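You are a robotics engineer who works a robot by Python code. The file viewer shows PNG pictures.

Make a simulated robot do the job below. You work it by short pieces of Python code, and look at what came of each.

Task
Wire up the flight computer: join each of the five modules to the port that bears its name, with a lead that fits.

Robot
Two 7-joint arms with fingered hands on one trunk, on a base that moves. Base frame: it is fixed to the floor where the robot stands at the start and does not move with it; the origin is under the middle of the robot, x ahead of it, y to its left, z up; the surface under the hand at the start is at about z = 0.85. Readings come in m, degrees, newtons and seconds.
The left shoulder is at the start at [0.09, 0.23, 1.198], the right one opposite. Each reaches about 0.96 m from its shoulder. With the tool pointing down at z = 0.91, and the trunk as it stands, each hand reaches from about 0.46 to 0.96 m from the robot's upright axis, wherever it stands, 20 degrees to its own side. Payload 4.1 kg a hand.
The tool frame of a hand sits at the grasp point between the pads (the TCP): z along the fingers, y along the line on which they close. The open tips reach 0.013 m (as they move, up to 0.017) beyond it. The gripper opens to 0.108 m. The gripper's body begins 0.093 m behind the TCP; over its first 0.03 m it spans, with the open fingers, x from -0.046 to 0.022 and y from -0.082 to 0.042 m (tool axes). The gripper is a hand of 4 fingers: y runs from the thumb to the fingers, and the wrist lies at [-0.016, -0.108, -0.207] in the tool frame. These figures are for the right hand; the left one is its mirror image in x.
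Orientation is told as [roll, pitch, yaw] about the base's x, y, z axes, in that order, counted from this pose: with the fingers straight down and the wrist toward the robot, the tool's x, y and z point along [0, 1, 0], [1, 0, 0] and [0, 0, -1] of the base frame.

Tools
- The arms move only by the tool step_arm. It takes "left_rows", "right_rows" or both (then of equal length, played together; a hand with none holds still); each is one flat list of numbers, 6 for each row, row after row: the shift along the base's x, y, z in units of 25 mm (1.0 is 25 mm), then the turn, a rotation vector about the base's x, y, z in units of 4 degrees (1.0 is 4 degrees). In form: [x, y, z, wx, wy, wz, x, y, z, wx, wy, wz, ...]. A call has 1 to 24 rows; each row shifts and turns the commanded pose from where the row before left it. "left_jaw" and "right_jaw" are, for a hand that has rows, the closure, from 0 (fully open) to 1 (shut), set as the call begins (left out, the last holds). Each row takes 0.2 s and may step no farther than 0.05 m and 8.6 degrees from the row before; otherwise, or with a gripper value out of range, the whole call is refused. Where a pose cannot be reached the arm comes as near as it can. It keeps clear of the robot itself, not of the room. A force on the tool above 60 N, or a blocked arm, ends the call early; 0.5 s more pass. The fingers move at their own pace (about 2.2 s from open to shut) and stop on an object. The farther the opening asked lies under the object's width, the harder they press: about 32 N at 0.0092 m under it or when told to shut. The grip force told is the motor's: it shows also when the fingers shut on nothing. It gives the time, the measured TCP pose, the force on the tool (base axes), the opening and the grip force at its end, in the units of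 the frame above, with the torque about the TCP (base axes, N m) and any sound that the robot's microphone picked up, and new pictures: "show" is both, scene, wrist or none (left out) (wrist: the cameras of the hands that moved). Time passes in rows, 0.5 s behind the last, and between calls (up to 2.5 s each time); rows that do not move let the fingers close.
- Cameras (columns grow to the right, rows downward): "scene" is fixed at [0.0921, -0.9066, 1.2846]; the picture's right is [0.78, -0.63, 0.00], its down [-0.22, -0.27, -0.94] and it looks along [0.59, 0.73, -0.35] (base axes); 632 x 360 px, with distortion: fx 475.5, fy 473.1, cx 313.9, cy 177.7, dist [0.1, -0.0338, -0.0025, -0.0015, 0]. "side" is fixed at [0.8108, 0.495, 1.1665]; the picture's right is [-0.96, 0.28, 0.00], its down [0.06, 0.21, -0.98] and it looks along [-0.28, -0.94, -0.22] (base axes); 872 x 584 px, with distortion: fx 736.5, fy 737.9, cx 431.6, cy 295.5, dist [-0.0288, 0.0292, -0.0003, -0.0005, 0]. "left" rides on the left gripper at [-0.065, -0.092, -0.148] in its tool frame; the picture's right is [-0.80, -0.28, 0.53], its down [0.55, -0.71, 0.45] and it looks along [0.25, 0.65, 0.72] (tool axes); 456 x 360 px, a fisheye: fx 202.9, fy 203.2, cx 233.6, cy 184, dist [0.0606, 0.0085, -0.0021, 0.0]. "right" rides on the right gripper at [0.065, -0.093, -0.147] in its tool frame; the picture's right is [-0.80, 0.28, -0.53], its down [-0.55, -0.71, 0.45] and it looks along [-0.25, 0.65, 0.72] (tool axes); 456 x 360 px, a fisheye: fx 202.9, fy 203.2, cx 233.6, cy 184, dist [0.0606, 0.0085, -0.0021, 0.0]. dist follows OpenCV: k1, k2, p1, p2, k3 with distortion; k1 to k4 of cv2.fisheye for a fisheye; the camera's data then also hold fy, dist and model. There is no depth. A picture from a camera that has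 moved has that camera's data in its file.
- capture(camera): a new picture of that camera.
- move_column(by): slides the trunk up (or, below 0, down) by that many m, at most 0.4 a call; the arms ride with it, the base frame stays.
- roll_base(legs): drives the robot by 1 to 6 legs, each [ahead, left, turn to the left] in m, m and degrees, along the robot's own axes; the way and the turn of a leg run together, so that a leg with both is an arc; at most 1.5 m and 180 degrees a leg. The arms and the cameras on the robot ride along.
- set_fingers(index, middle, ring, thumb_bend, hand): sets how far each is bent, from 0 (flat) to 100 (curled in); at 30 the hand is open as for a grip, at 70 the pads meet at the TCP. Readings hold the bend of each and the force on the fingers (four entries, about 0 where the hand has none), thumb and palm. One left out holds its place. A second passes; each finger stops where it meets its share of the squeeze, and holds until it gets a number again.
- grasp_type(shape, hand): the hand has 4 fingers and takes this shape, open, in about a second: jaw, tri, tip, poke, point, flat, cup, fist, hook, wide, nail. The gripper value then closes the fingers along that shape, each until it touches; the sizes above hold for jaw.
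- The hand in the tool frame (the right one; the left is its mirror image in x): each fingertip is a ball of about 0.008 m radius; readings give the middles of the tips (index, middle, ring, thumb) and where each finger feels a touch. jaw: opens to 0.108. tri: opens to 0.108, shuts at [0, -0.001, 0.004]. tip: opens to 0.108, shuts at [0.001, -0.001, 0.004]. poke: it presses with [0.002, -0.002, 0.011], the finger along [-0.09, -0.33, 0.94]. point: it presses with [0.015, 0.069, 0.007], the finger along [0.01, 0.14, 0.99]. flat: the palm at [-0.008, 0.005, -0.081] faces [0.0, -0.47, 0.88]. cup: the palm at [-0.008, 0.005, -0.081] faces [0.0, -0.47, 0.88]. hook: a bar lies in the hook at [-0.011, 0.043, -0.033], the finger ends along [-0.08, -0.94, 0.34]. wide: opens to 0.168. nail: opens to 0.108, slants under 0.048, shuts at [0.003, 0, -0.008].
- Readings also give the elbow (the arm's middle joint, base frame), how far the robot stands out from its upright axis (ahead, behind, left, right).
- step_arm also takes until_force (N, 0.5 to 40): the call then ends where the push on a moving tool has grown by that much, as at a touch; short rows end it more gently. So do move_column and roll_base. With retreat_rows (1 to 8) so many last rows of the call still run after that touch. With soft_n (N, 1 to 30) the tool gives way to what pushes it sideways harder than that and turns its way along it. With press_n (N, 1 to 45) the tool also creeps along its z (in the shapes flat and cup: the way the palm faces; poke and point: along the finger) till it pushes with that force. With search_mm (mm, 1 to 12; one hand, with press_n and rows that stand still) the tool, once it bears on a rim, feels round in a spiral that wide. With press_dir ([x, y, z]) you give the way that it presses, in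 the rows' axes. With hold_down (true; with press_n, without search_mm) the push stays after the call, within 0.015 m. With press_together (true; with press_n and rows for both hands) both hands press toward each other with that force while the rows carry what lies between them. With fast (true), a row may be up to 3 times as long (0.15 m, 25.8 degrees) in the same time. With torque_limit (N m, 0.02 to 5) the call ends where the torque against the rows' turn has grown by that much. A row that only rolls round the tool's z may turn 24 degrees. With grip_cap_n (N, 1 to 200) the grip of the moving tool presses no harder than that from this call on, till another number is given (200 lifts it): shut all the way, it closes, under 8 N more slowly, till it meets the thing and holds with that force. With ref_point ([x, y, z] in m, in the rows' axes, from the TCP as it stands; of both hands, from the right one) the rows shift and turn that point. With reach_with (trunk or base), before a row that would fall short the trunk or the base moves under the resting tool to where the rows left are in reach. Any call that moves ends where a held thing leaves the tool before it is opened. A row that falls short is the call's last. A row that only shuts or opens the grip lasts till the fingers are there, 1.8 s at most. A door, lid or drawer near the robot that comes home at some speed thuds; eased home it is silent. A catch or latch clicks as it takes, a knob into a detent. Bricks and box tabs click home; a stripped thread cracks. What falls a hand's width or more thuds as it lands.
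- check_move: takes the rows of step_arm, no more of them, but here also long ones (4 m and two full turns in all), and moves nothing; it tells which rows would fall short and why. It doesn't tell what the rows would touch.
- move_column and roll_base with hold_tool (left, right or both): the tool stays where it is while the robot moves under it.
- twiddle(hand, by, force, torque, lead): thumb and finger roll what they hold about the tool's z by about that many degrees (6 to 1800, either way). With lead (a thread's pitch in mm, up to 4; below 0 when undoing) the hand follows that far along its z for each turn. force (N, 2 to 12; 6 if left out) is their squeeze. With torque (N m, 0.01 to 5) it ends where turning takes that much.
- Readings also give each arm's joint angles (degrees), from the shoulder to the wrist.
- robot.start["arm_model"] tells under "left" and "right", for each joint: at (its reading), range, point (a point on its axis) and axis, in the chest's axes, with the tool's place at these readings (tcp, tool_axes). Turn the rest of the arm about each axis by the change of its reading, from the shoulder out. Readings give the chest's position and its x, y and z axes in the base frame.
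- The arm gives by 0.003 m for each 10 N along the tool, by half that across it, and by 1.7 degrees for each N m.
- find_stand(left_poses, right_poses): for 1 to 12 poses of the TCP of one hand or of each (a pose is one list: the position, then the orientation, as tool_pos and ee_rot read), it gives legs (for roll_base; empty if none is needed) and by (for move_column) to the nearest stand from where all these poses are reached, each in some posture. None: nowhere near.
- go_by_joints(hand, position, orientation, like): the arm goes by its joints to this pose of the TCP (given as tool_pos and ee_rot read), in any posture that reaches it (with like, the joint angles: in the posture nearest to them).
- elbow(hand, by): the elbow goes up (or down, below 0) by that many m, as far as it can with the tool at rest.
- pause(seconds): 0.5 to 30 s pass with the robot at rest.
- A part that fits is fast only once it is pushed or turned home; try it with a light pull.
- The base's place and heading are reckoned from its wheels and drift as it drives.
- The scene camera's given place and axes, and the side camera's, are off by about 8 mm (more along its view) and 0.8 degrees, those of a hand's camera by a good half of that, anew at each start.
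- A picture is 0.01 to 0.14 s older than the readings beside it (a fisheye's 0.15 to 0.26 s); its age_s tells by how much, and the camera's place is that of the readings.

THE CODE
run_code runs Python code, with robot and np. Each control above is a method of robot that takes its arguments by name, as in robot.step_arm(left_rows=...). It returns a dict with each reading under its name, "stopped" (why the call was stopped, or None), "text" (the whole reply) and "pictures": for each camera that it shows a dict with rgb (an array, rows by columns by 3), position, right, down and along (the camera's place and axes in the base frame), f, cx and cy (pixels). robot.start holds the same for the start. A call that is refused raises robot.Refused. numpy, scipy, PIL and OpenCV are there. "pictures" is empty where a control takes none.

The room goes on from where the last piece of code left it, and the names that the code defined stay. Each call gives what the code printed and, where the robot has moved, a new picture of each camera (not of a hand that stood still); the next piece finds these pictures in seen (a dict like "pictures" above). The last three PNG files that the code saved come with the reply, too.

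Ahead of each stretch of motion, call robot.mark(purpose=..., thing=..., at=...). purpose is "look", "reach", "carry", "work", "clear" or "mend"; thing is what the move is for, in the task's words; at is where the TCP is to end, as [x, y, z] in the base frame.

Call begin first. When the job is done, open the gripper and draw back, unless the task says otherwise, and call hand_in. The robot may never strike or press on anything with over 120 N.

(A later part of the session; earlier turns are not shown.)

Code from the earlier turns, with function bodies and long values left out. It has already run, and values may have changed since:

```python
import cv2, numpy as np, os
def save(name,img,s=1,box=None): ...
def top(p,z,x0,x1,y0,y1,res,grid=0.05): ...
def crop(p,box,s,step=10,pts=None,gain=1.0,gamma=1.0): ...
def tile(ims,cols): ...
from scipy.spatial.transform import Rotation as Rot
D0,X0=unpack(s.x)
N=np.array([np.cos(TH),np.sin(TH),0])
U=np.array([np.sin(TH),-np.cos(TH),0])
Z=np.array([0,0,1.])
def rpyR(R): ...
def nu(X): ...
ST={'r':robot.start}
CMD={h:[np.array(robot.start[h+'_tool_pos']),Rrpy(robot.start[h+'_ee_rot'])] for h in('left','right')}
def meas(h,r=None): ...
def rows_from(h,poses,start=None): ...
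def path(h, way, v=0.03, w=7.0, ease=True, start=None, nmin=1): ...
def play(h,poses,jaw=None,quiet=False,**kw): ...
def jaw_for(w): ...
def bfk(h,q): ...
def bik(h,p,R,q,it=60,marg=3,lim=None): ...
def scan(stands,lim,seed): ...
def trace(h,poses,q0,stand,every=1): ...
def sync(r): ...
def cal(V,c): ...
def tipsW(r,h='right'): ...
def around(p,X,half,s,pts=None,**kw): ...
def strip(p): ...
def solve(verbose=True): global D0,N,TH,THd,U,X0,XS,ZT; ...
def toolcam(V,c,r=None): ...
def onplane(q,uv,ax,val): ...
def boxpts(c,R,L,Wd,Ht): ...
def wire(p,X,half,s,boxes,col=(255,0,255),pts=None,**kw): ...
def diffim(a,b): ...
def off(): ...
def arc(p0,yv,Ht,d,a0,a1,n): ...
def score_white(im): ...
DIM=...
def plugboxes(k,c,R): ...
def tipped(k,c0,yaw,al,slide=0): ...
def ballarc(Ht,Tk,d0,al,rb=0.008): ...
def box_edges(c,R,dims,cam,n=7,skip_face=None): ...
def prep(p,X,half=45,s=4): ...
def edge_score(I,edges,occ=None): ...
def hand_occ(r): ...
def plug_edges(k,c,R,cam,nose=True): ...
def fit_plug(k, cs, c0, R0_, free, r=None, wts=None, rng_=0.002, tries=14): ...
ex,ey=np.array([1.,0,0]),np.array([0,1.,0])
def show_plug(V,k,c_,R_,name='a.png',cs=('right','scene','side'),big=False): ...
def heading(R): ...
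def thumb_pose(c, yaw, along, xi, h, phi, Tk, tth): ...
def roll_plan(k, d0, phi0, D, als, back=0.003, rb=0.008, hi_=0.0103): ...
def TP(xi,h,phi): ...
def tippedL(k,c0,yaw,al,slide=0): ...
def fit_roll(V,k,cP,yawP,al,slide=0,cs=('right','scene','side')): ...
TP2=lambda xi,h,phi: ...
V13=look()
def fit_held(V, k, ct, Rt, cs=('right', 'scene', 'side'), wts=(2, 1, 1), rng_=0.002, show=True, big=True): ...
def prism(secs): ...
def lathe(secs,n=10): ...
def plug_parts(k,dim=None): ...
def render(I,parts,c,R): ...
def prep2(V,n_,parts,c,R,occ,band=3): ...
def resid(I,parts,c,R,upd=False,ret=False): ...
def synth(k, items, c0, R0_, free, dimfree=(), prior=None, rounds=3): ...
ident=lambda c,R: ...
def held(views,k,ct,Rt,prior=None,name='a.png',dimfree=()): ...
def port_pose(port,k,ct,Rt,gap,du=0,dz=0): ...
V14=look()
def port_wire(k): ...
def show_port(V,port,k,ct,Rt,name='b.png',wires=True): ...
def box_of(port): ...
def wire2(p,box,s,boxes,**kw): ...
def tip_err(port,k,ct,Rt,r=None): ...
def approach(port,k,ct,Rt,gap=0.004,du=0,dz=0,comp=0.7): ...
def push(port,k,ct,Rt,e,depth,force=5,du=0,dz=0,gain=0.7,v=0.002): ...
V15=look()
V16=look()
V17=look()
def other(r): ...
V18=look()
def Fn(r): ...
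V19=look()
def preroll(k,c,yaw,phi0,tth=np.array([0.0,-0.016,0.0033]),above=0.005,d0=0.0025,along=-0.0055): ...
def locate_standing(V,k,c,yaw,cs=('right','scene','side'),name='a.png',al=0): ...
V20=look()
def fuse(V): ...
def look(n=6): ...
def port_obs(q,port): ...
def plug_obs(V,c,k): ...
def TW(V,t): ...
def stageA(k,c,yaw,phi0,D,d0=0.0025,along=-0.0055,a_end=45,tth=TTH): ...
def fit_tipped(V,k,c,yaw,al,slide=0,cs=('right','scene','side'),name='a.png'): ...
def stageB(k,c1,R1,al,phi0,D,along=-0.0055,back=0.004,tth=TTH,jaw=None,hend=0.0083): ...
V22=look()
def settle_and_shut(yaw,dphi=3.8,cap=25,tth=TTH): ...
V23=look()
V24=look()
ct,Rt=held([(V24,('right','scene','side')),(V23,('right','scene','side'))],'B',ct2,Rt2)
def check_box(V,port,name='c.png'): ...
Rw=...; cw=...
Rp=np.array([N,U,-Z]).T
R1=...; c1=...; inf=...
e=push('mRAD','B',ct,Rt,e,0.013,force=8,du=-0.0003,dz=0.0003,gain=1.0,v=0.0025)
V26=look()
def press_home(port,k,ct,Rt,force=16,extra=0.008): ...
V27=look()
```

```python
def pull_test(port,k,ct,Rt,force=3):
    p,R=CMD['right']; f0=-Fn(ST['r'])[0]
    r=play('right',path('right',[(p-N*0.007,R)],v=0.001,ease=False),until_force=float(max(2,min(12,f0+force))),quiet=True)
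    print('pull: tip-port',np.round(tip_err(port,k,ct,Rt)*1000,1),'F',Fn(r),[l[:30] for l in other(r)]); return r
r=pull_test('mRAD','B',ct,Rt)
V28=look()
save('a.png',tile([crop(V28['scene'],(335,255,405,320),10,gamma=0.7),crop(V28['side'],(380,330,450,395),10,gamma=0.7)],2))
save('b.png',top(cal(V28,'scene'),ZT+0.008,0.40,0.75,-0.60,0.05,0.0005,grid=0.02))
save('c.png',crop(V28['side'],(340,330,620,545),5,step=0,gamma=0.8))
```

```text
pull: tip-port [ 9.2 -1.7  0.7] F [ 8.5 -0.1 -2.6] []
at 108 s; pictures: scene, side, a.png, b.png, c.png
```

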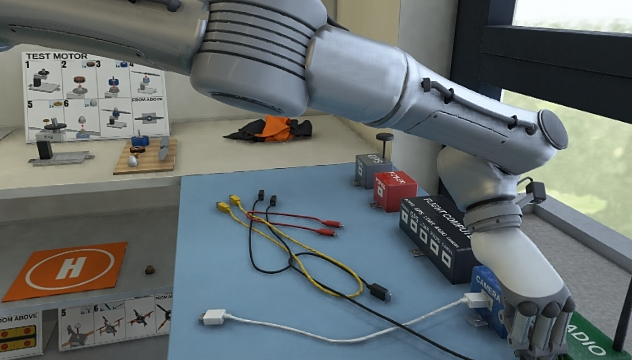

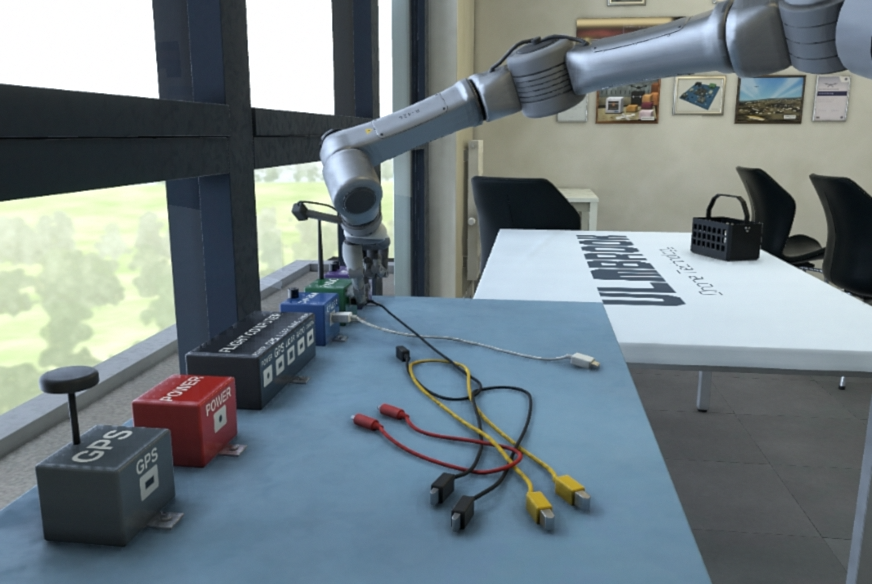

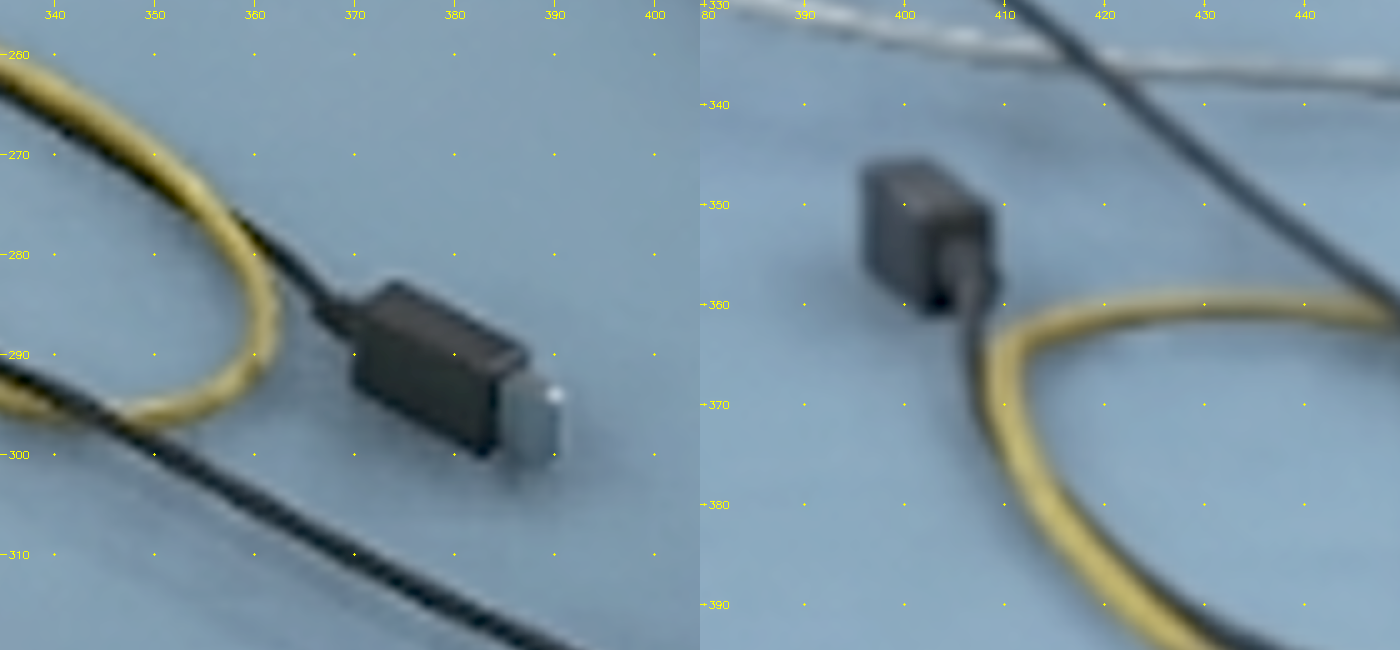

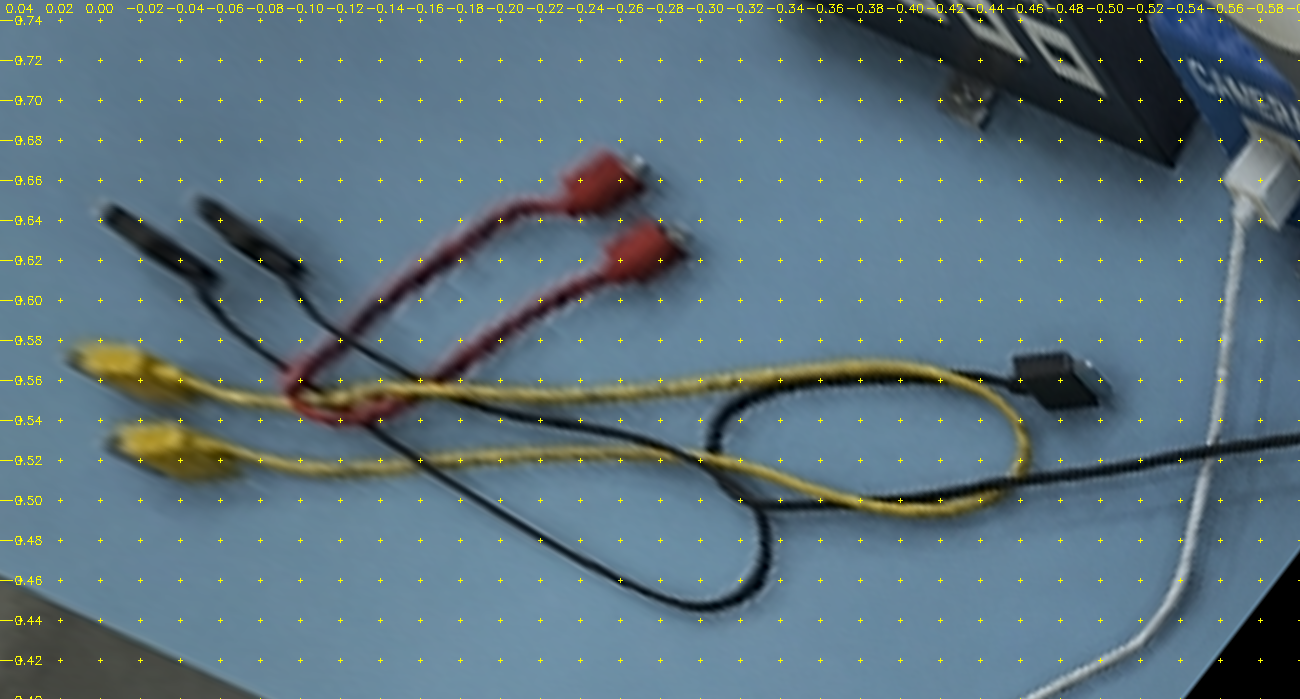

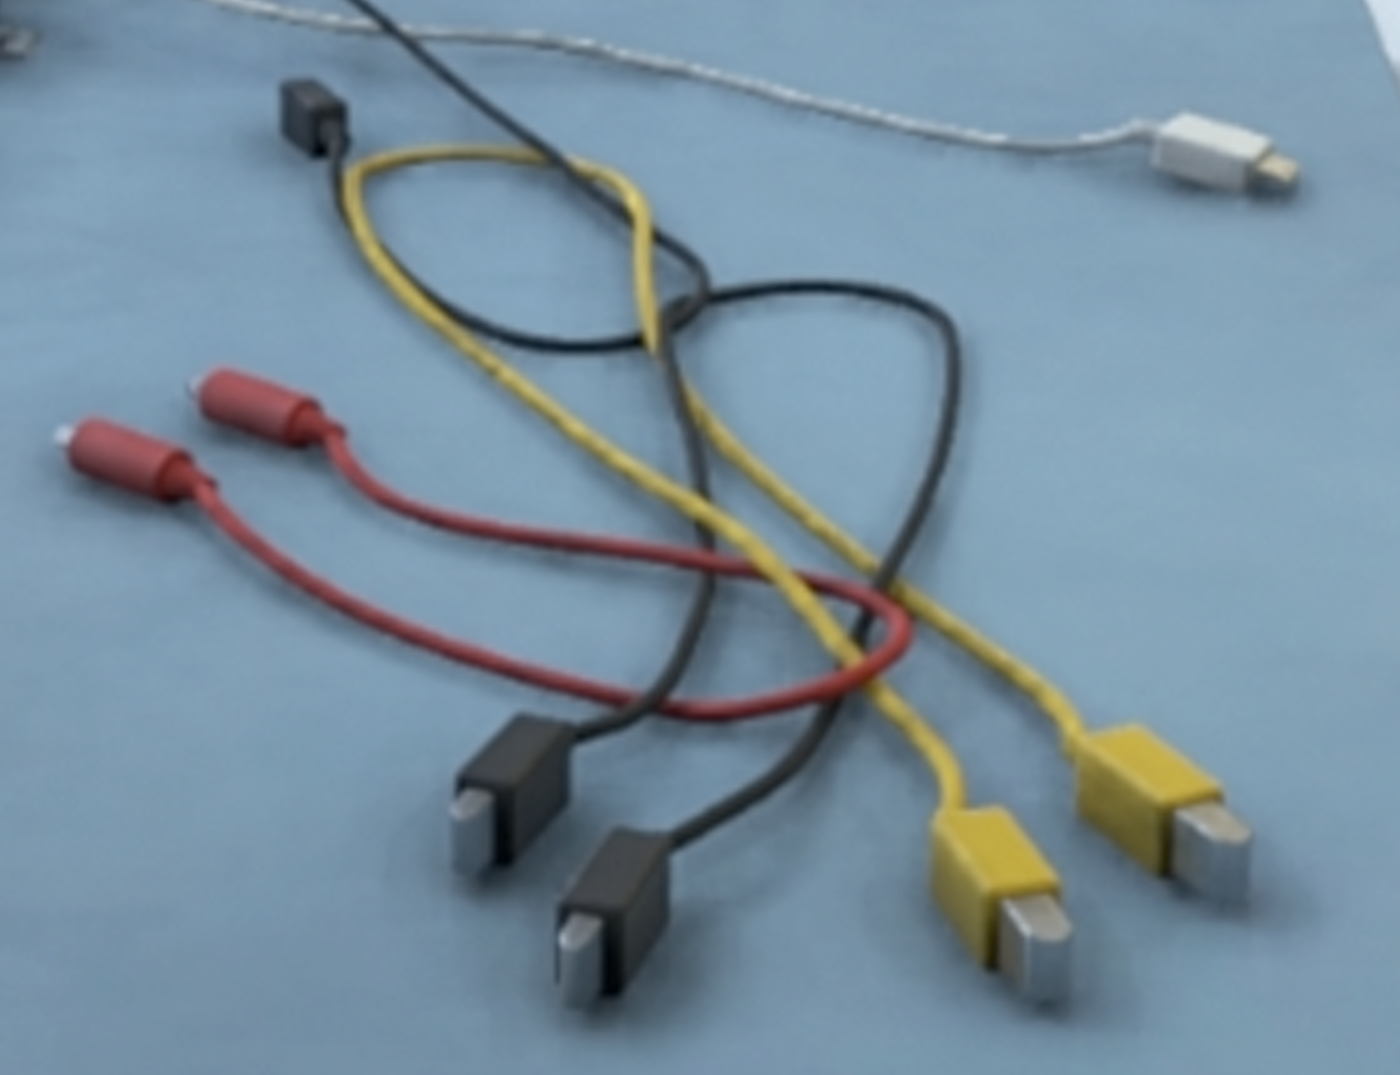

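```python
import types
names=[k for k,v in globals().items() if isinstance(v,types.FunctionType)]
V=look(); V29=V
save('a.png',V['scene']['rgb'],2.5); save('b.png',V['side']['rgb'],2)
save('c.png',tile([top(cal(V,'scene'),ZT+0.008,0.25,0.8,-0.85,0.1,0.0007)],1))
print(CMD['right'][0],off())
```

```text
[ 0.5616 -0.71    0.892 ] [ 0.0065 -0.0012  0.0001]
at 108 s; pictures: a.png, b.png, c.png
```

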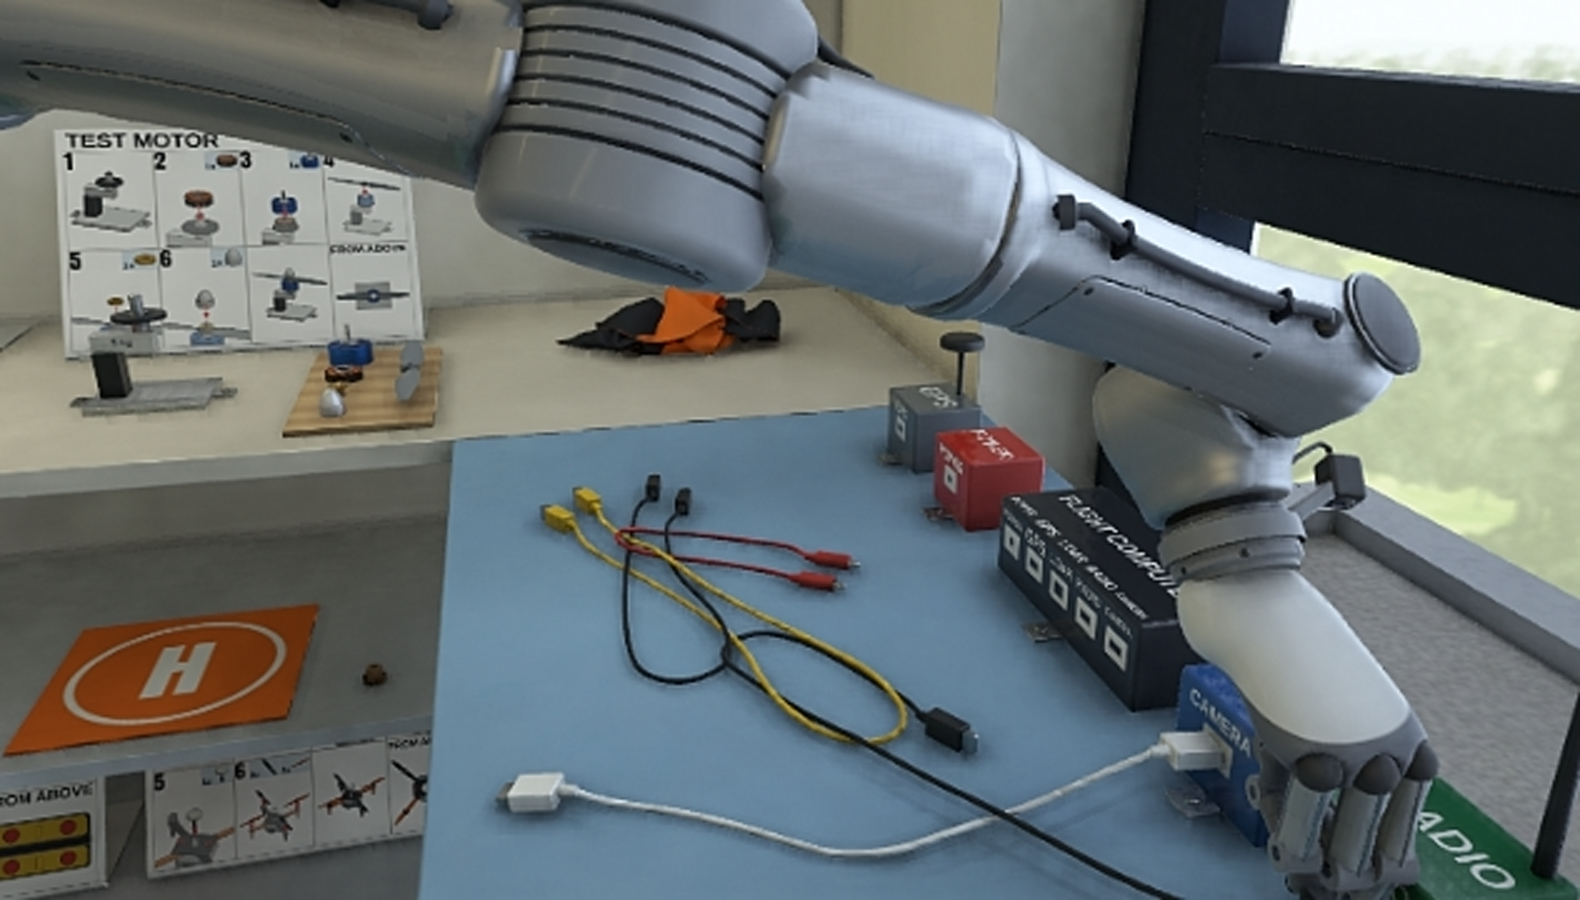

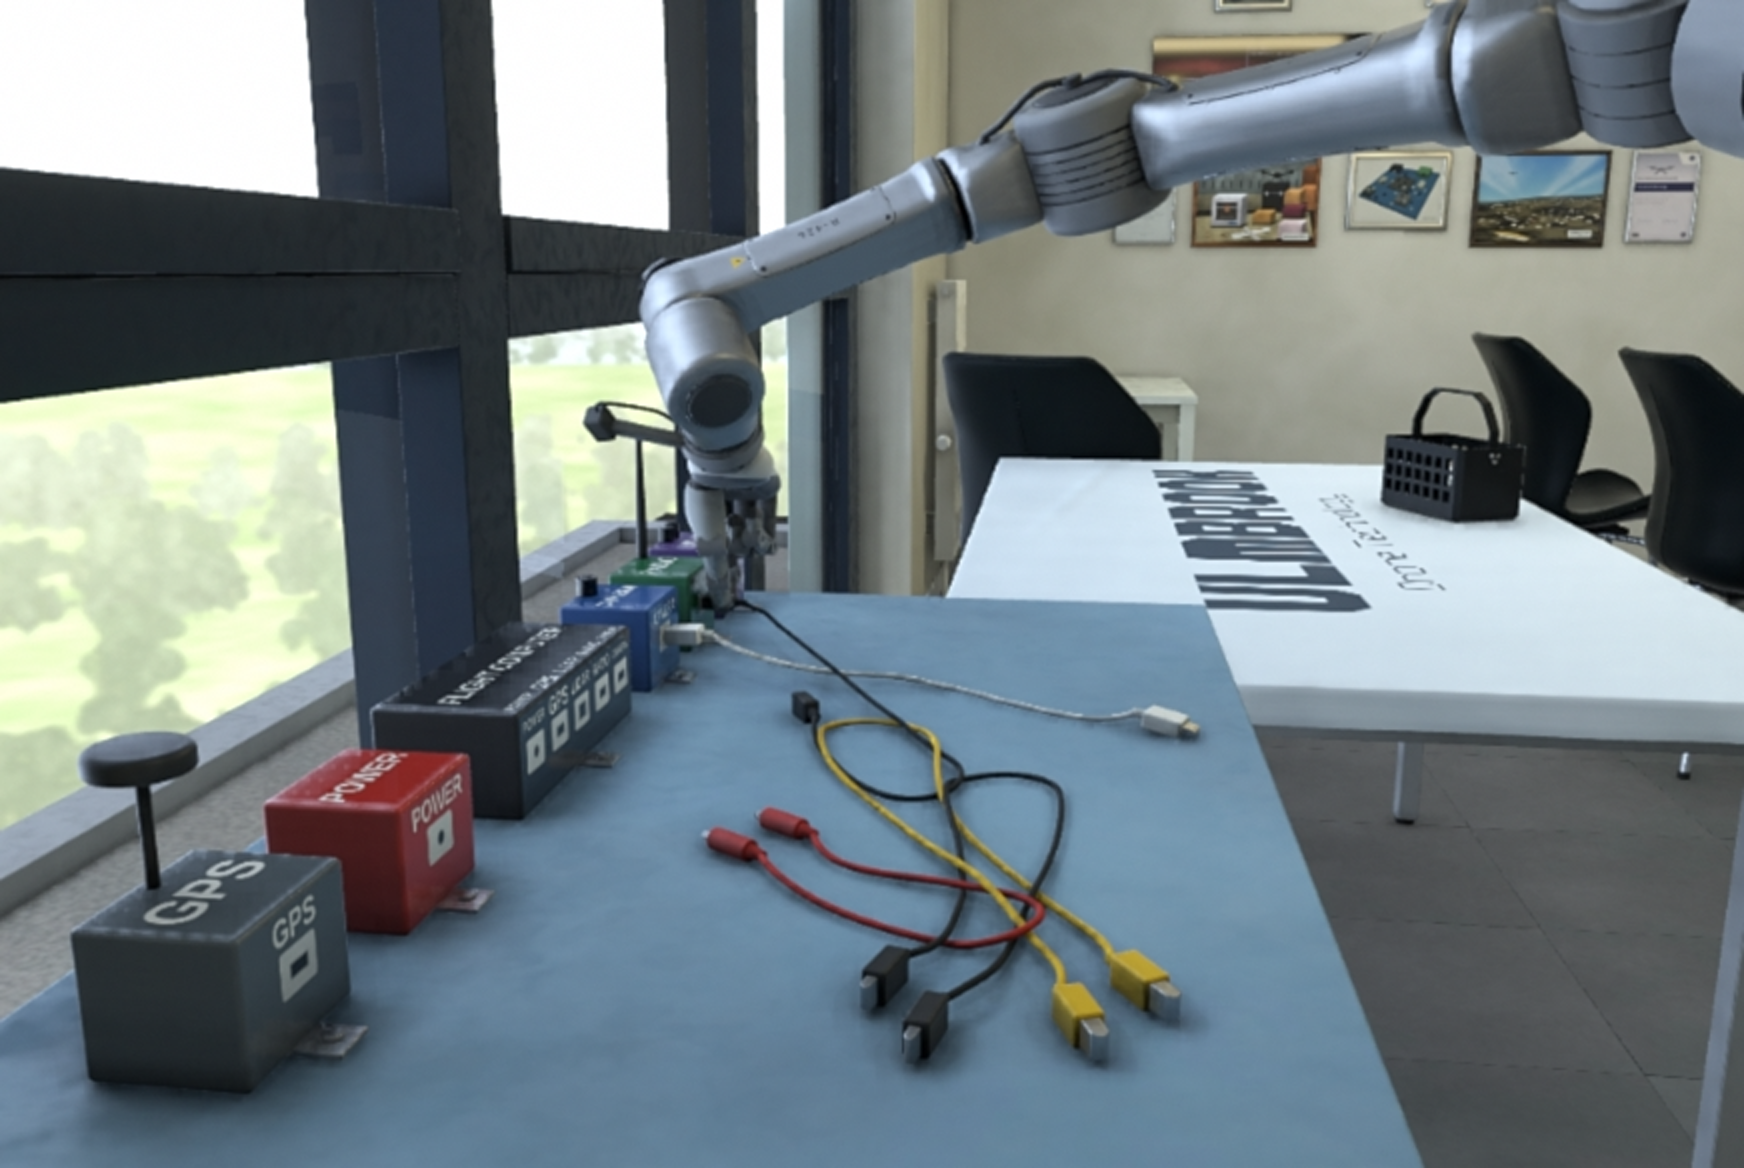

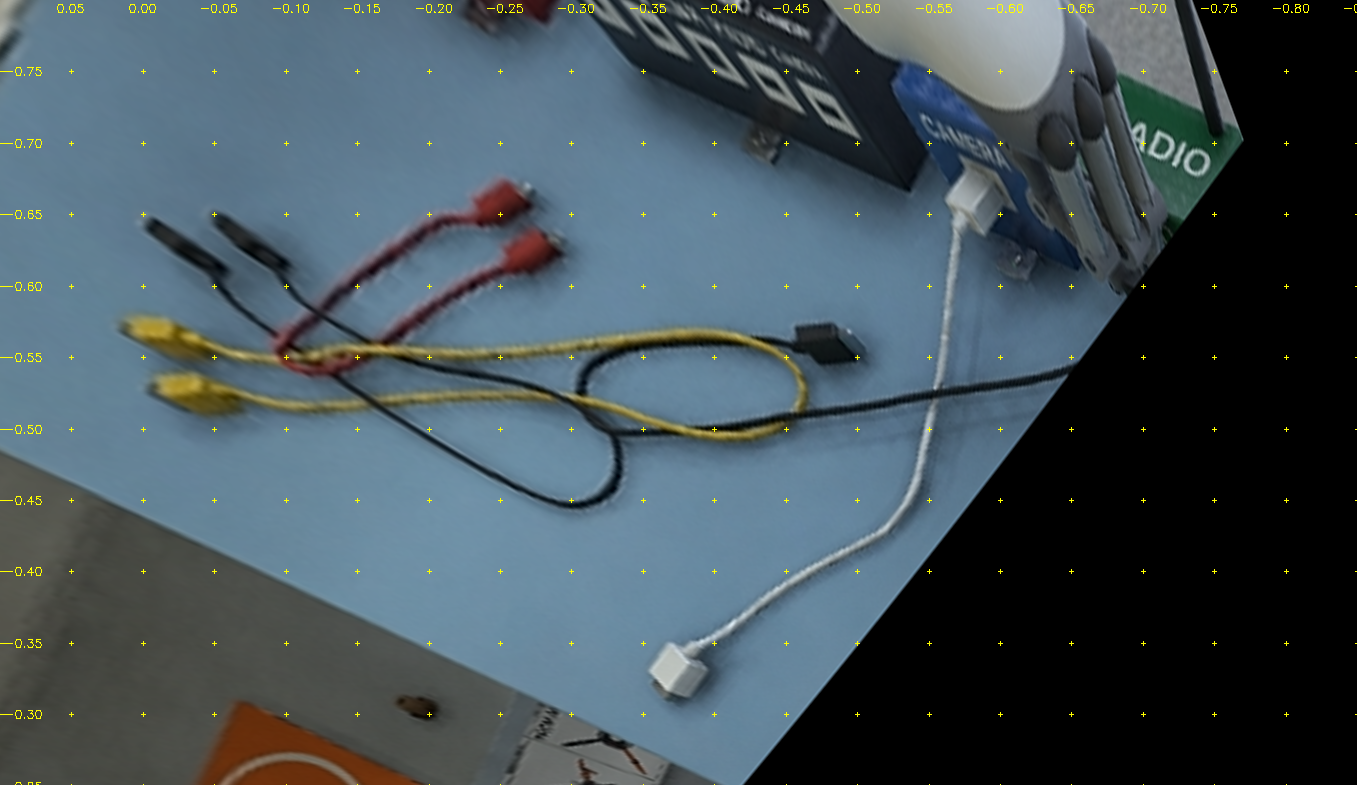

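```python
cB1,yB1=locate_standing(V,'B',np.array([0.559,-0.478,ZT+0.008]),-84,cs=('scene','side'))
c1,R1,al=fit_tipped(V,'B',cB1,yB1,0,cs=('scene','side'),name='b.png')
tgt=preroll('B',cB1,yB1,21)
print(tgt[0],rpyR(tgt[1]))
p,R=CMD['right']
way=[(p+Z*0.035-N*0.004,R),(np.array([0.55,-0.56,0.935]),Rot.from_matrix([R,tgt[1],tgt[1]]).mean().as_matrix()),(tgt[0]+Z*0.028,tgt[1]),tgt]
ps=path('right',way,v=0.028)
q=trace('right',ps,V['r']['right_joint angles'],(0,0,0,0.12),every=3)
print(robot.check_move(right_rows=rows_from('right',ps))['text'][:400])
save('c.png',tile([around(cal(V,'scene'),np.array([0.54,-0.45,0.86]),45,9,step=0),around(cal(V,'side'),np.array([0.54,-0.42,0.86]),68,6,step=0)],2))
```

```text
plug [ 0.5591 -0.4783  0.8586] yaw -84.5 [ 0.12 -0.29 -0.17] rms 0.62 | tips (along, toward thumb, height) mm [[244.7, -19.5, 38.6], [221.3, -6.8, 37.8]]
centre [ 0.5593 -0.4783  0.8583] h 7.7 yaw -84.8 alpha -0.8 pitch(up) -0.1 rms 0.61 tips in plug frame [[244.7, 31.5, 18.1], [221.3, 30.5, 5.6]]
[ 0.545  -0.4741  0.877 ] [   0.       21.     -174.5203]
0 [ 0.56  -0.709  0.906] [   1.   -5. -115.] [  61.   70.  -88.   48. -111.   79.  -65.] e0 m36 elbow [ 0.31 -0.54  1.27]
3 [ 0.555 -0.659  0.93 ] [   3.    1. -129.] [  65.   73.  -91.   55. -102.   85.  -50.] e0 m30 elbow [ 0.31 -0.55  1.29]
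6 [ 0.552 -0.592  0.933] [   4.    9. -146.] [ 66.  74. -90.  63. -91.  87. -29.] e0 m28 elbow [ 0.3  -0.55  1.3 ]
9 [ 0.548 -0.522  0.922] [   2.   17. -164.] [ 65.  75. -89.  71. -83.  83.  -7.] e0 m32 elbow [ 0.29 -0.56  1.3 ]
12 [ 0.545 -0.474  0.885] [   0.   21. -175.] [ 61.  73. -87.  75. -80.  76.   7.] e0 m39 elbow [ 0.3  -0.55  1.28]
every row is in reach
right fingertips at the last pose, as now bent (base frame): [[0.536, -0.476, 0.869], [0.525, -0.466, 0.937], [0.524, -0.449, 0.946], [0.56, -0.472, 0.88]]
at 108 s; pictures: scene, side, a.png, b.png, c.png
```

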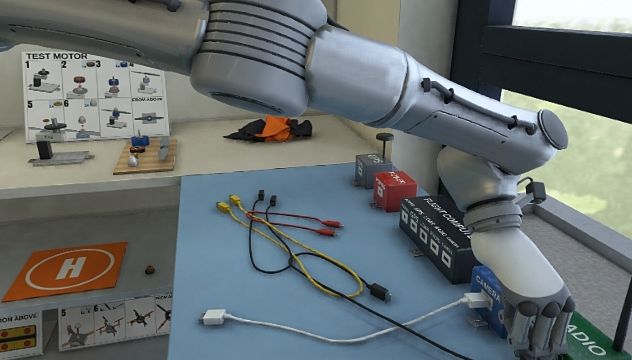

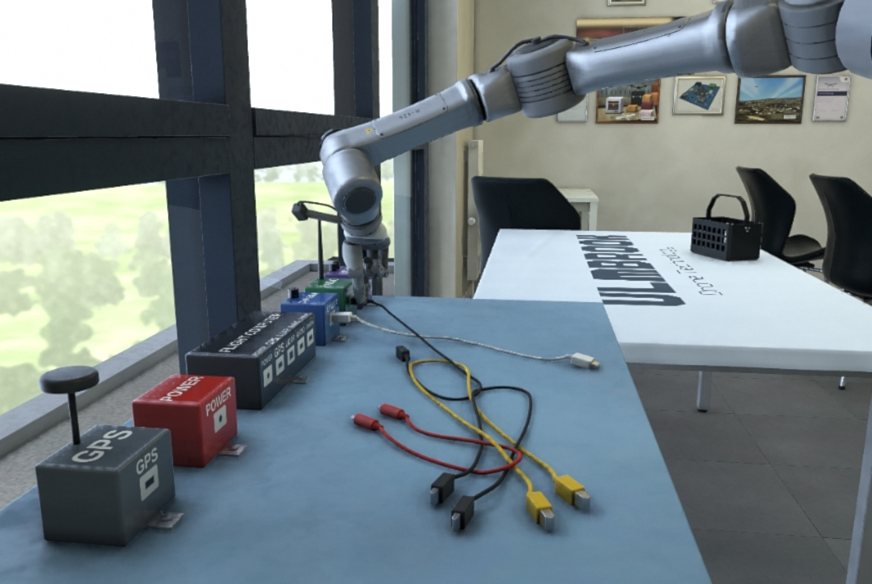

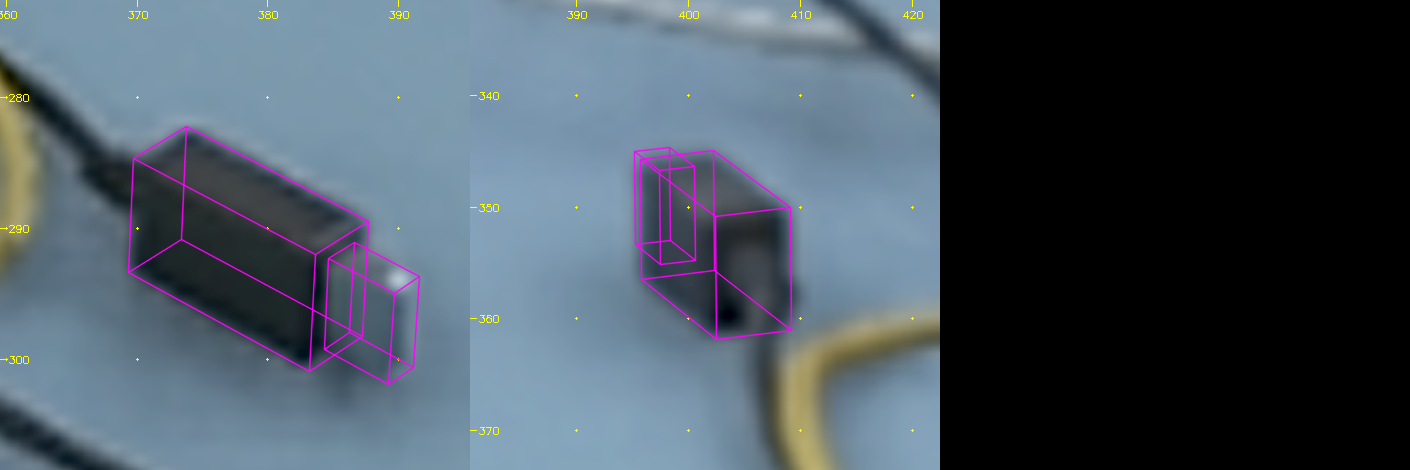

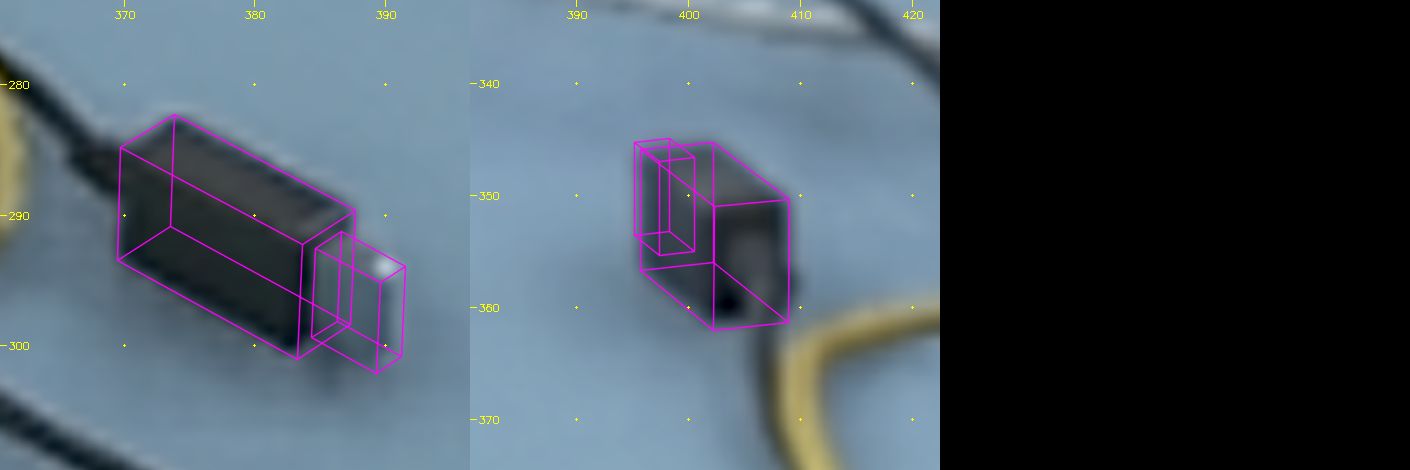

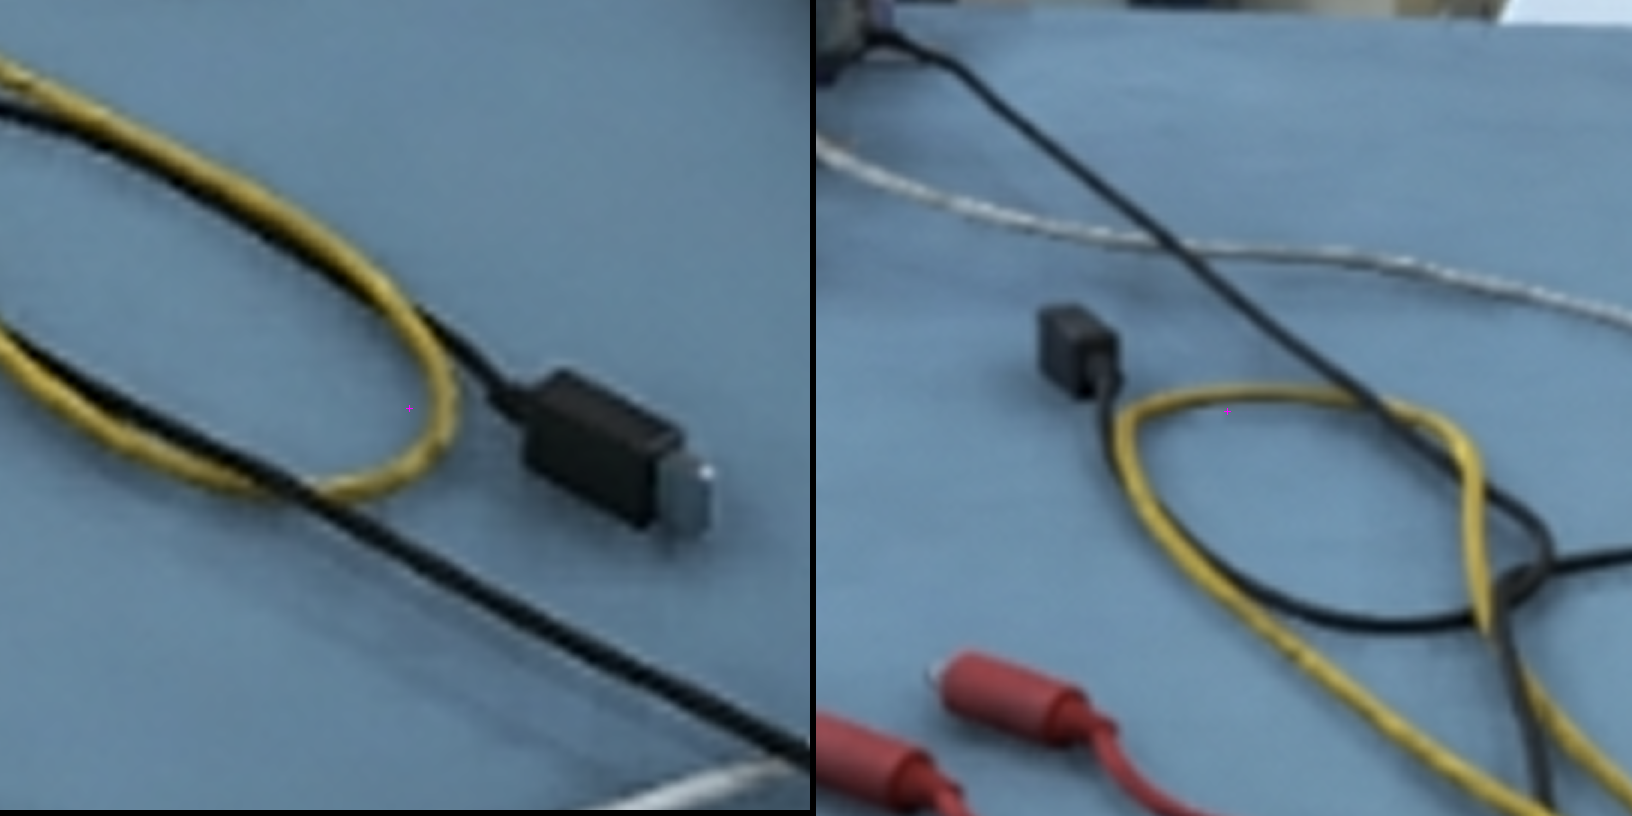

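```python
p,R=CMD['right']; p1=p+N*0.0045
robot.mark(purpose='clear',thing='RADIO lead plug in the RADIO module',at=[float(v) for v in p1+Z*0.035])
r=play('right',[(p+N*0.003,R),(p1,R),(p1,R)],jaw=jaw_for(0.022),grip_cap_n=4,quiet=True); print(r['right_width'],Fn(r),other(r))
robot.mark(purpose='reach',thing='other plug of the RADIO lead',at=[float(v) for v in tgt[0]])
way=[(p1+Z*0.035-N*0.004,R),(np.array([0.55,-0.56,0.935]),Rot.from_matrix([R,tgt[1],tgt[1]]).mean().as_matrix()),(tgt[0]+Z*0.026,tgt[1])]
ps=path('right',way,v=0.03,ease=False); ps+=path('right',[tgt],v=0.009,start=ps[-1])
r=play('right',ps[:3],quiet=True) if False else None
r=play('right',ps,jaw=jaw_for(0.022))
V=look(); V30=V
cB1,yB1=locate_standing(V,'B',cB1,yB1)
save('b.png',V['right']['rgb'],3)
```

```text
0.0234 [ 0.3 -0.3  0.4] []
t 112.9 stopped None | pos [0.5461, -0.4724, 0.8766] nu [0.6943 0.1984 0.8766] rot [0.1, 20.9, -174.4] | err mm [ 1.1  1.7 -0.4]
   F [0.4, -0.1, 0.2] T [-0.03, 0.02, 0.01] w 0.0241 grip 0.1 ff [0.2, 0.0, 0.0, 0.1, 0.0, 0.1] tips [[0.0001, 0.0197, 0.0042], [-0.0095, -0.0039, -0.0506], [-0.0272, -0.0073, -0.0596], [0.0003, -0.0202, 0.0032]] q [46.4, 70.6, -63.2, 76.5, -92.3, 85.6, 8.5]
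   extra {"right joints allow a turn about the tool's z of": [320.0, -120.0]}
plug [ 0.5588 -0.4783  0.8586] yaw -86.7 [-0.28 -0.06 -0.73] rms 0.76 | tips (along, toward thumb, height) mm [[-4.4, -29.7, 14.9], [-5.7, 7.2, 30.1]]
at 113 s; pictures: scene, right, side, a.png, b.png
```

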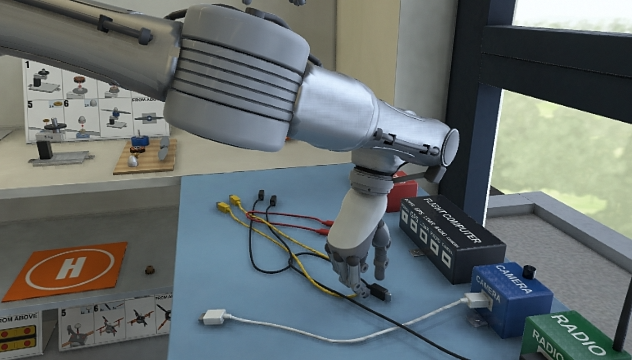

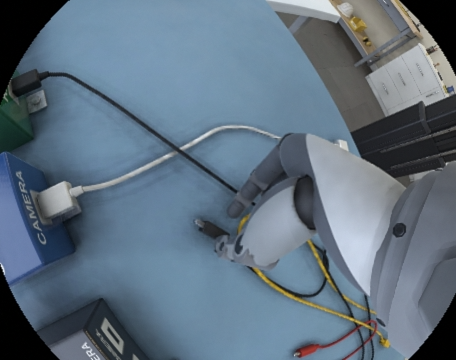

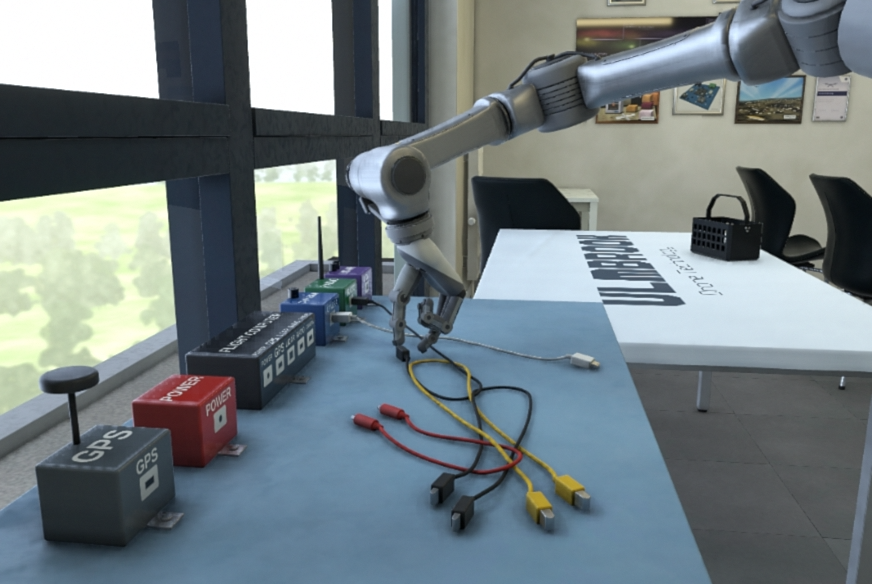

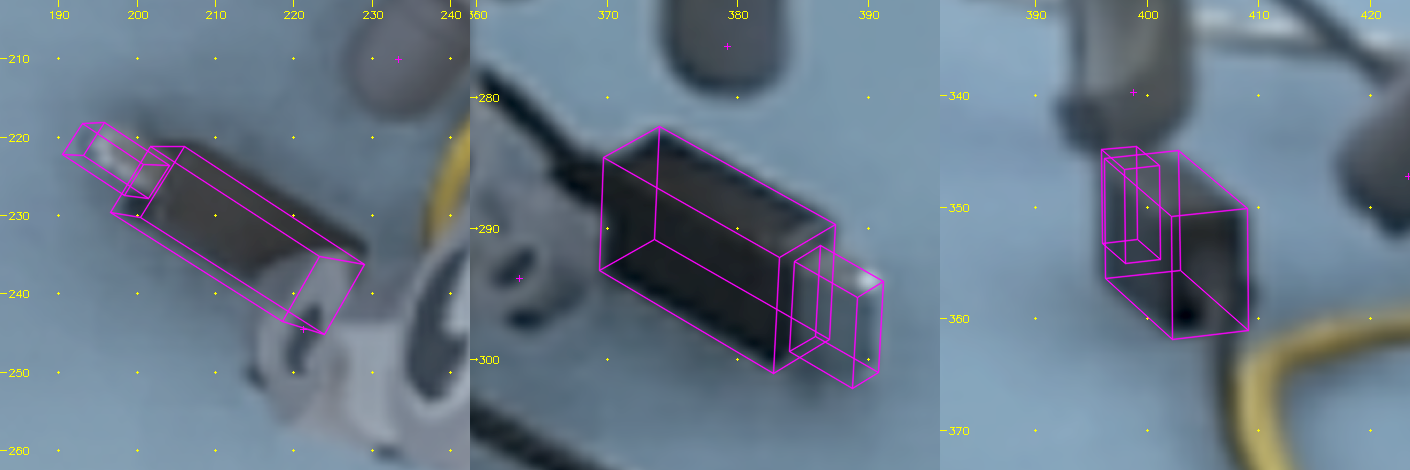

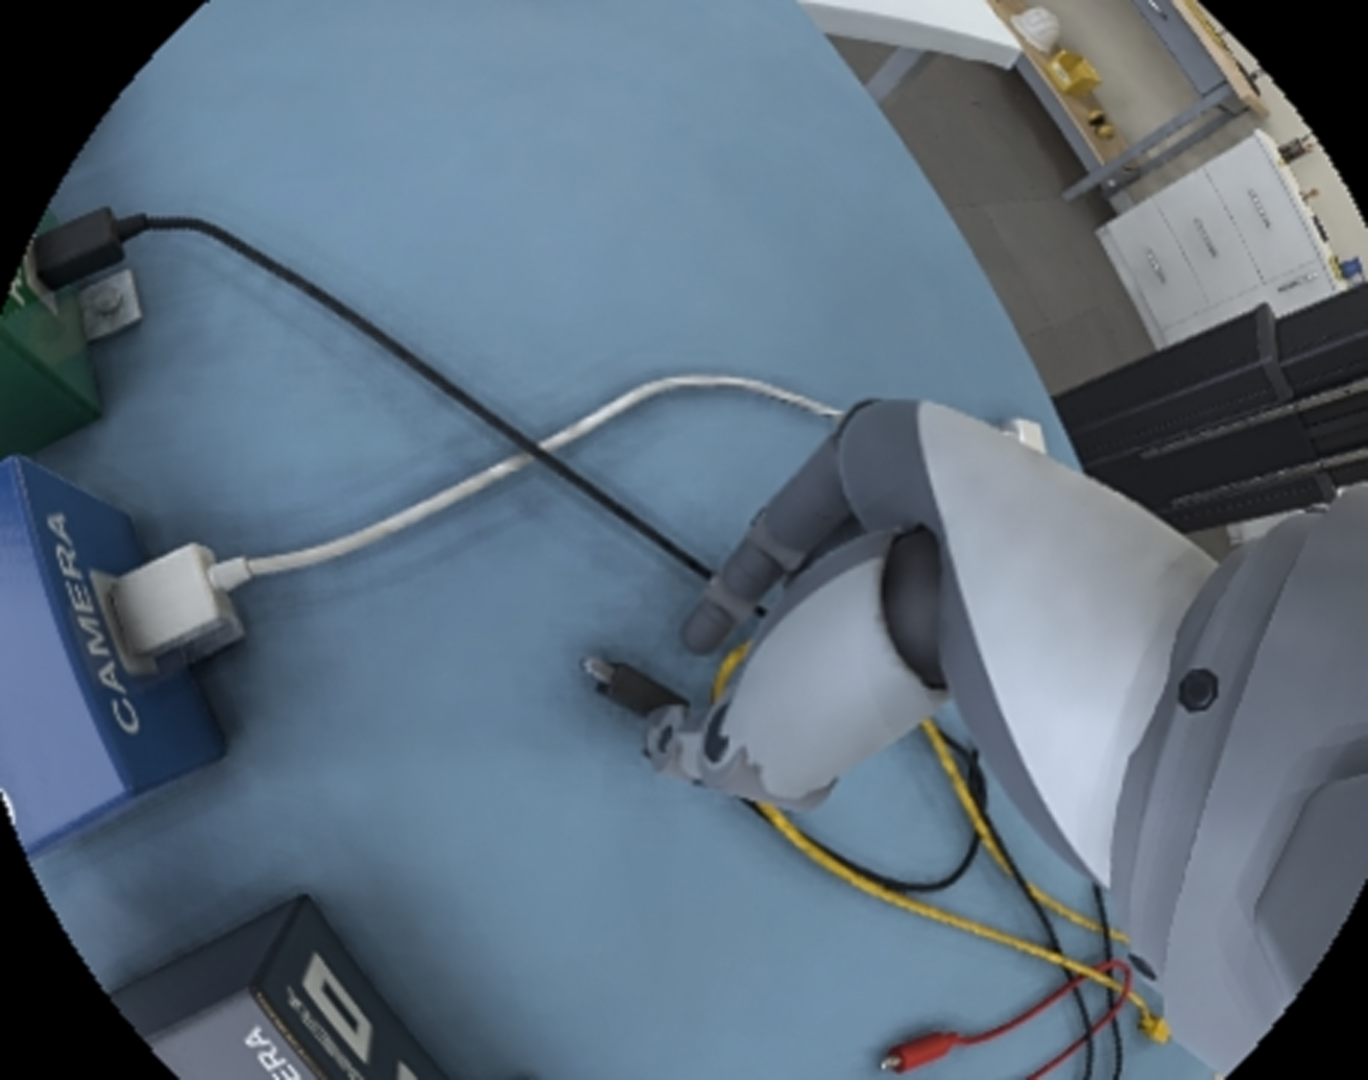

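```python
for cs in (('right',),('scene','side')):
    c_,R_=tippedL('B',cB1,-85,0)
    c1,R1,dim,inf=synth('B',[(V,n_,1.5,ident) for n_ in cs],c_,R_,[('t',ex),('t',ey),('r',Z)],rounds=5)
    print(cs,c1,heading(R1),inf['rms'],inf['sd'])
    if cs==('right',): save('a.png',inf['img'],2)
q=cal(V,'right')
save('b.png',tile([around(q,X0['mCAM'],35,10,gamma=0.8),around(q,X0['mRAD']-N*0.01,35,10,gamma=0.7)],2))
for port in ('fCAM',):
    print(port,port_obs(q,port))
save('c.png',tile([around(cal(V,'side'),X0['mCAM'],25,14,gamma=0.8),around(cal(V,'side'),X0['mRAD']-N*0.01,25,14,gamma=0.7),around(cal(V,'scene'),X0['mCAM'],25,14,gamma=0.8)],2))
```

```text
('right',) [ 0.5569 -0.4783  0.8586] -82.25112079523332 0.7863460542599668 [0.1  0.12 0.14]
('scene', 'side') [ 0.5591 -0.4788  0.8586] -84.82515525842307 0.9269542752278798 [0.05 0.1  0.07]
fCAM (array([110.4799, 341.5443]), -0.0009999999999999974, 0.004, 0.38281741738319397)
at 113 s; pictures: a.png, b.png, c.png
```

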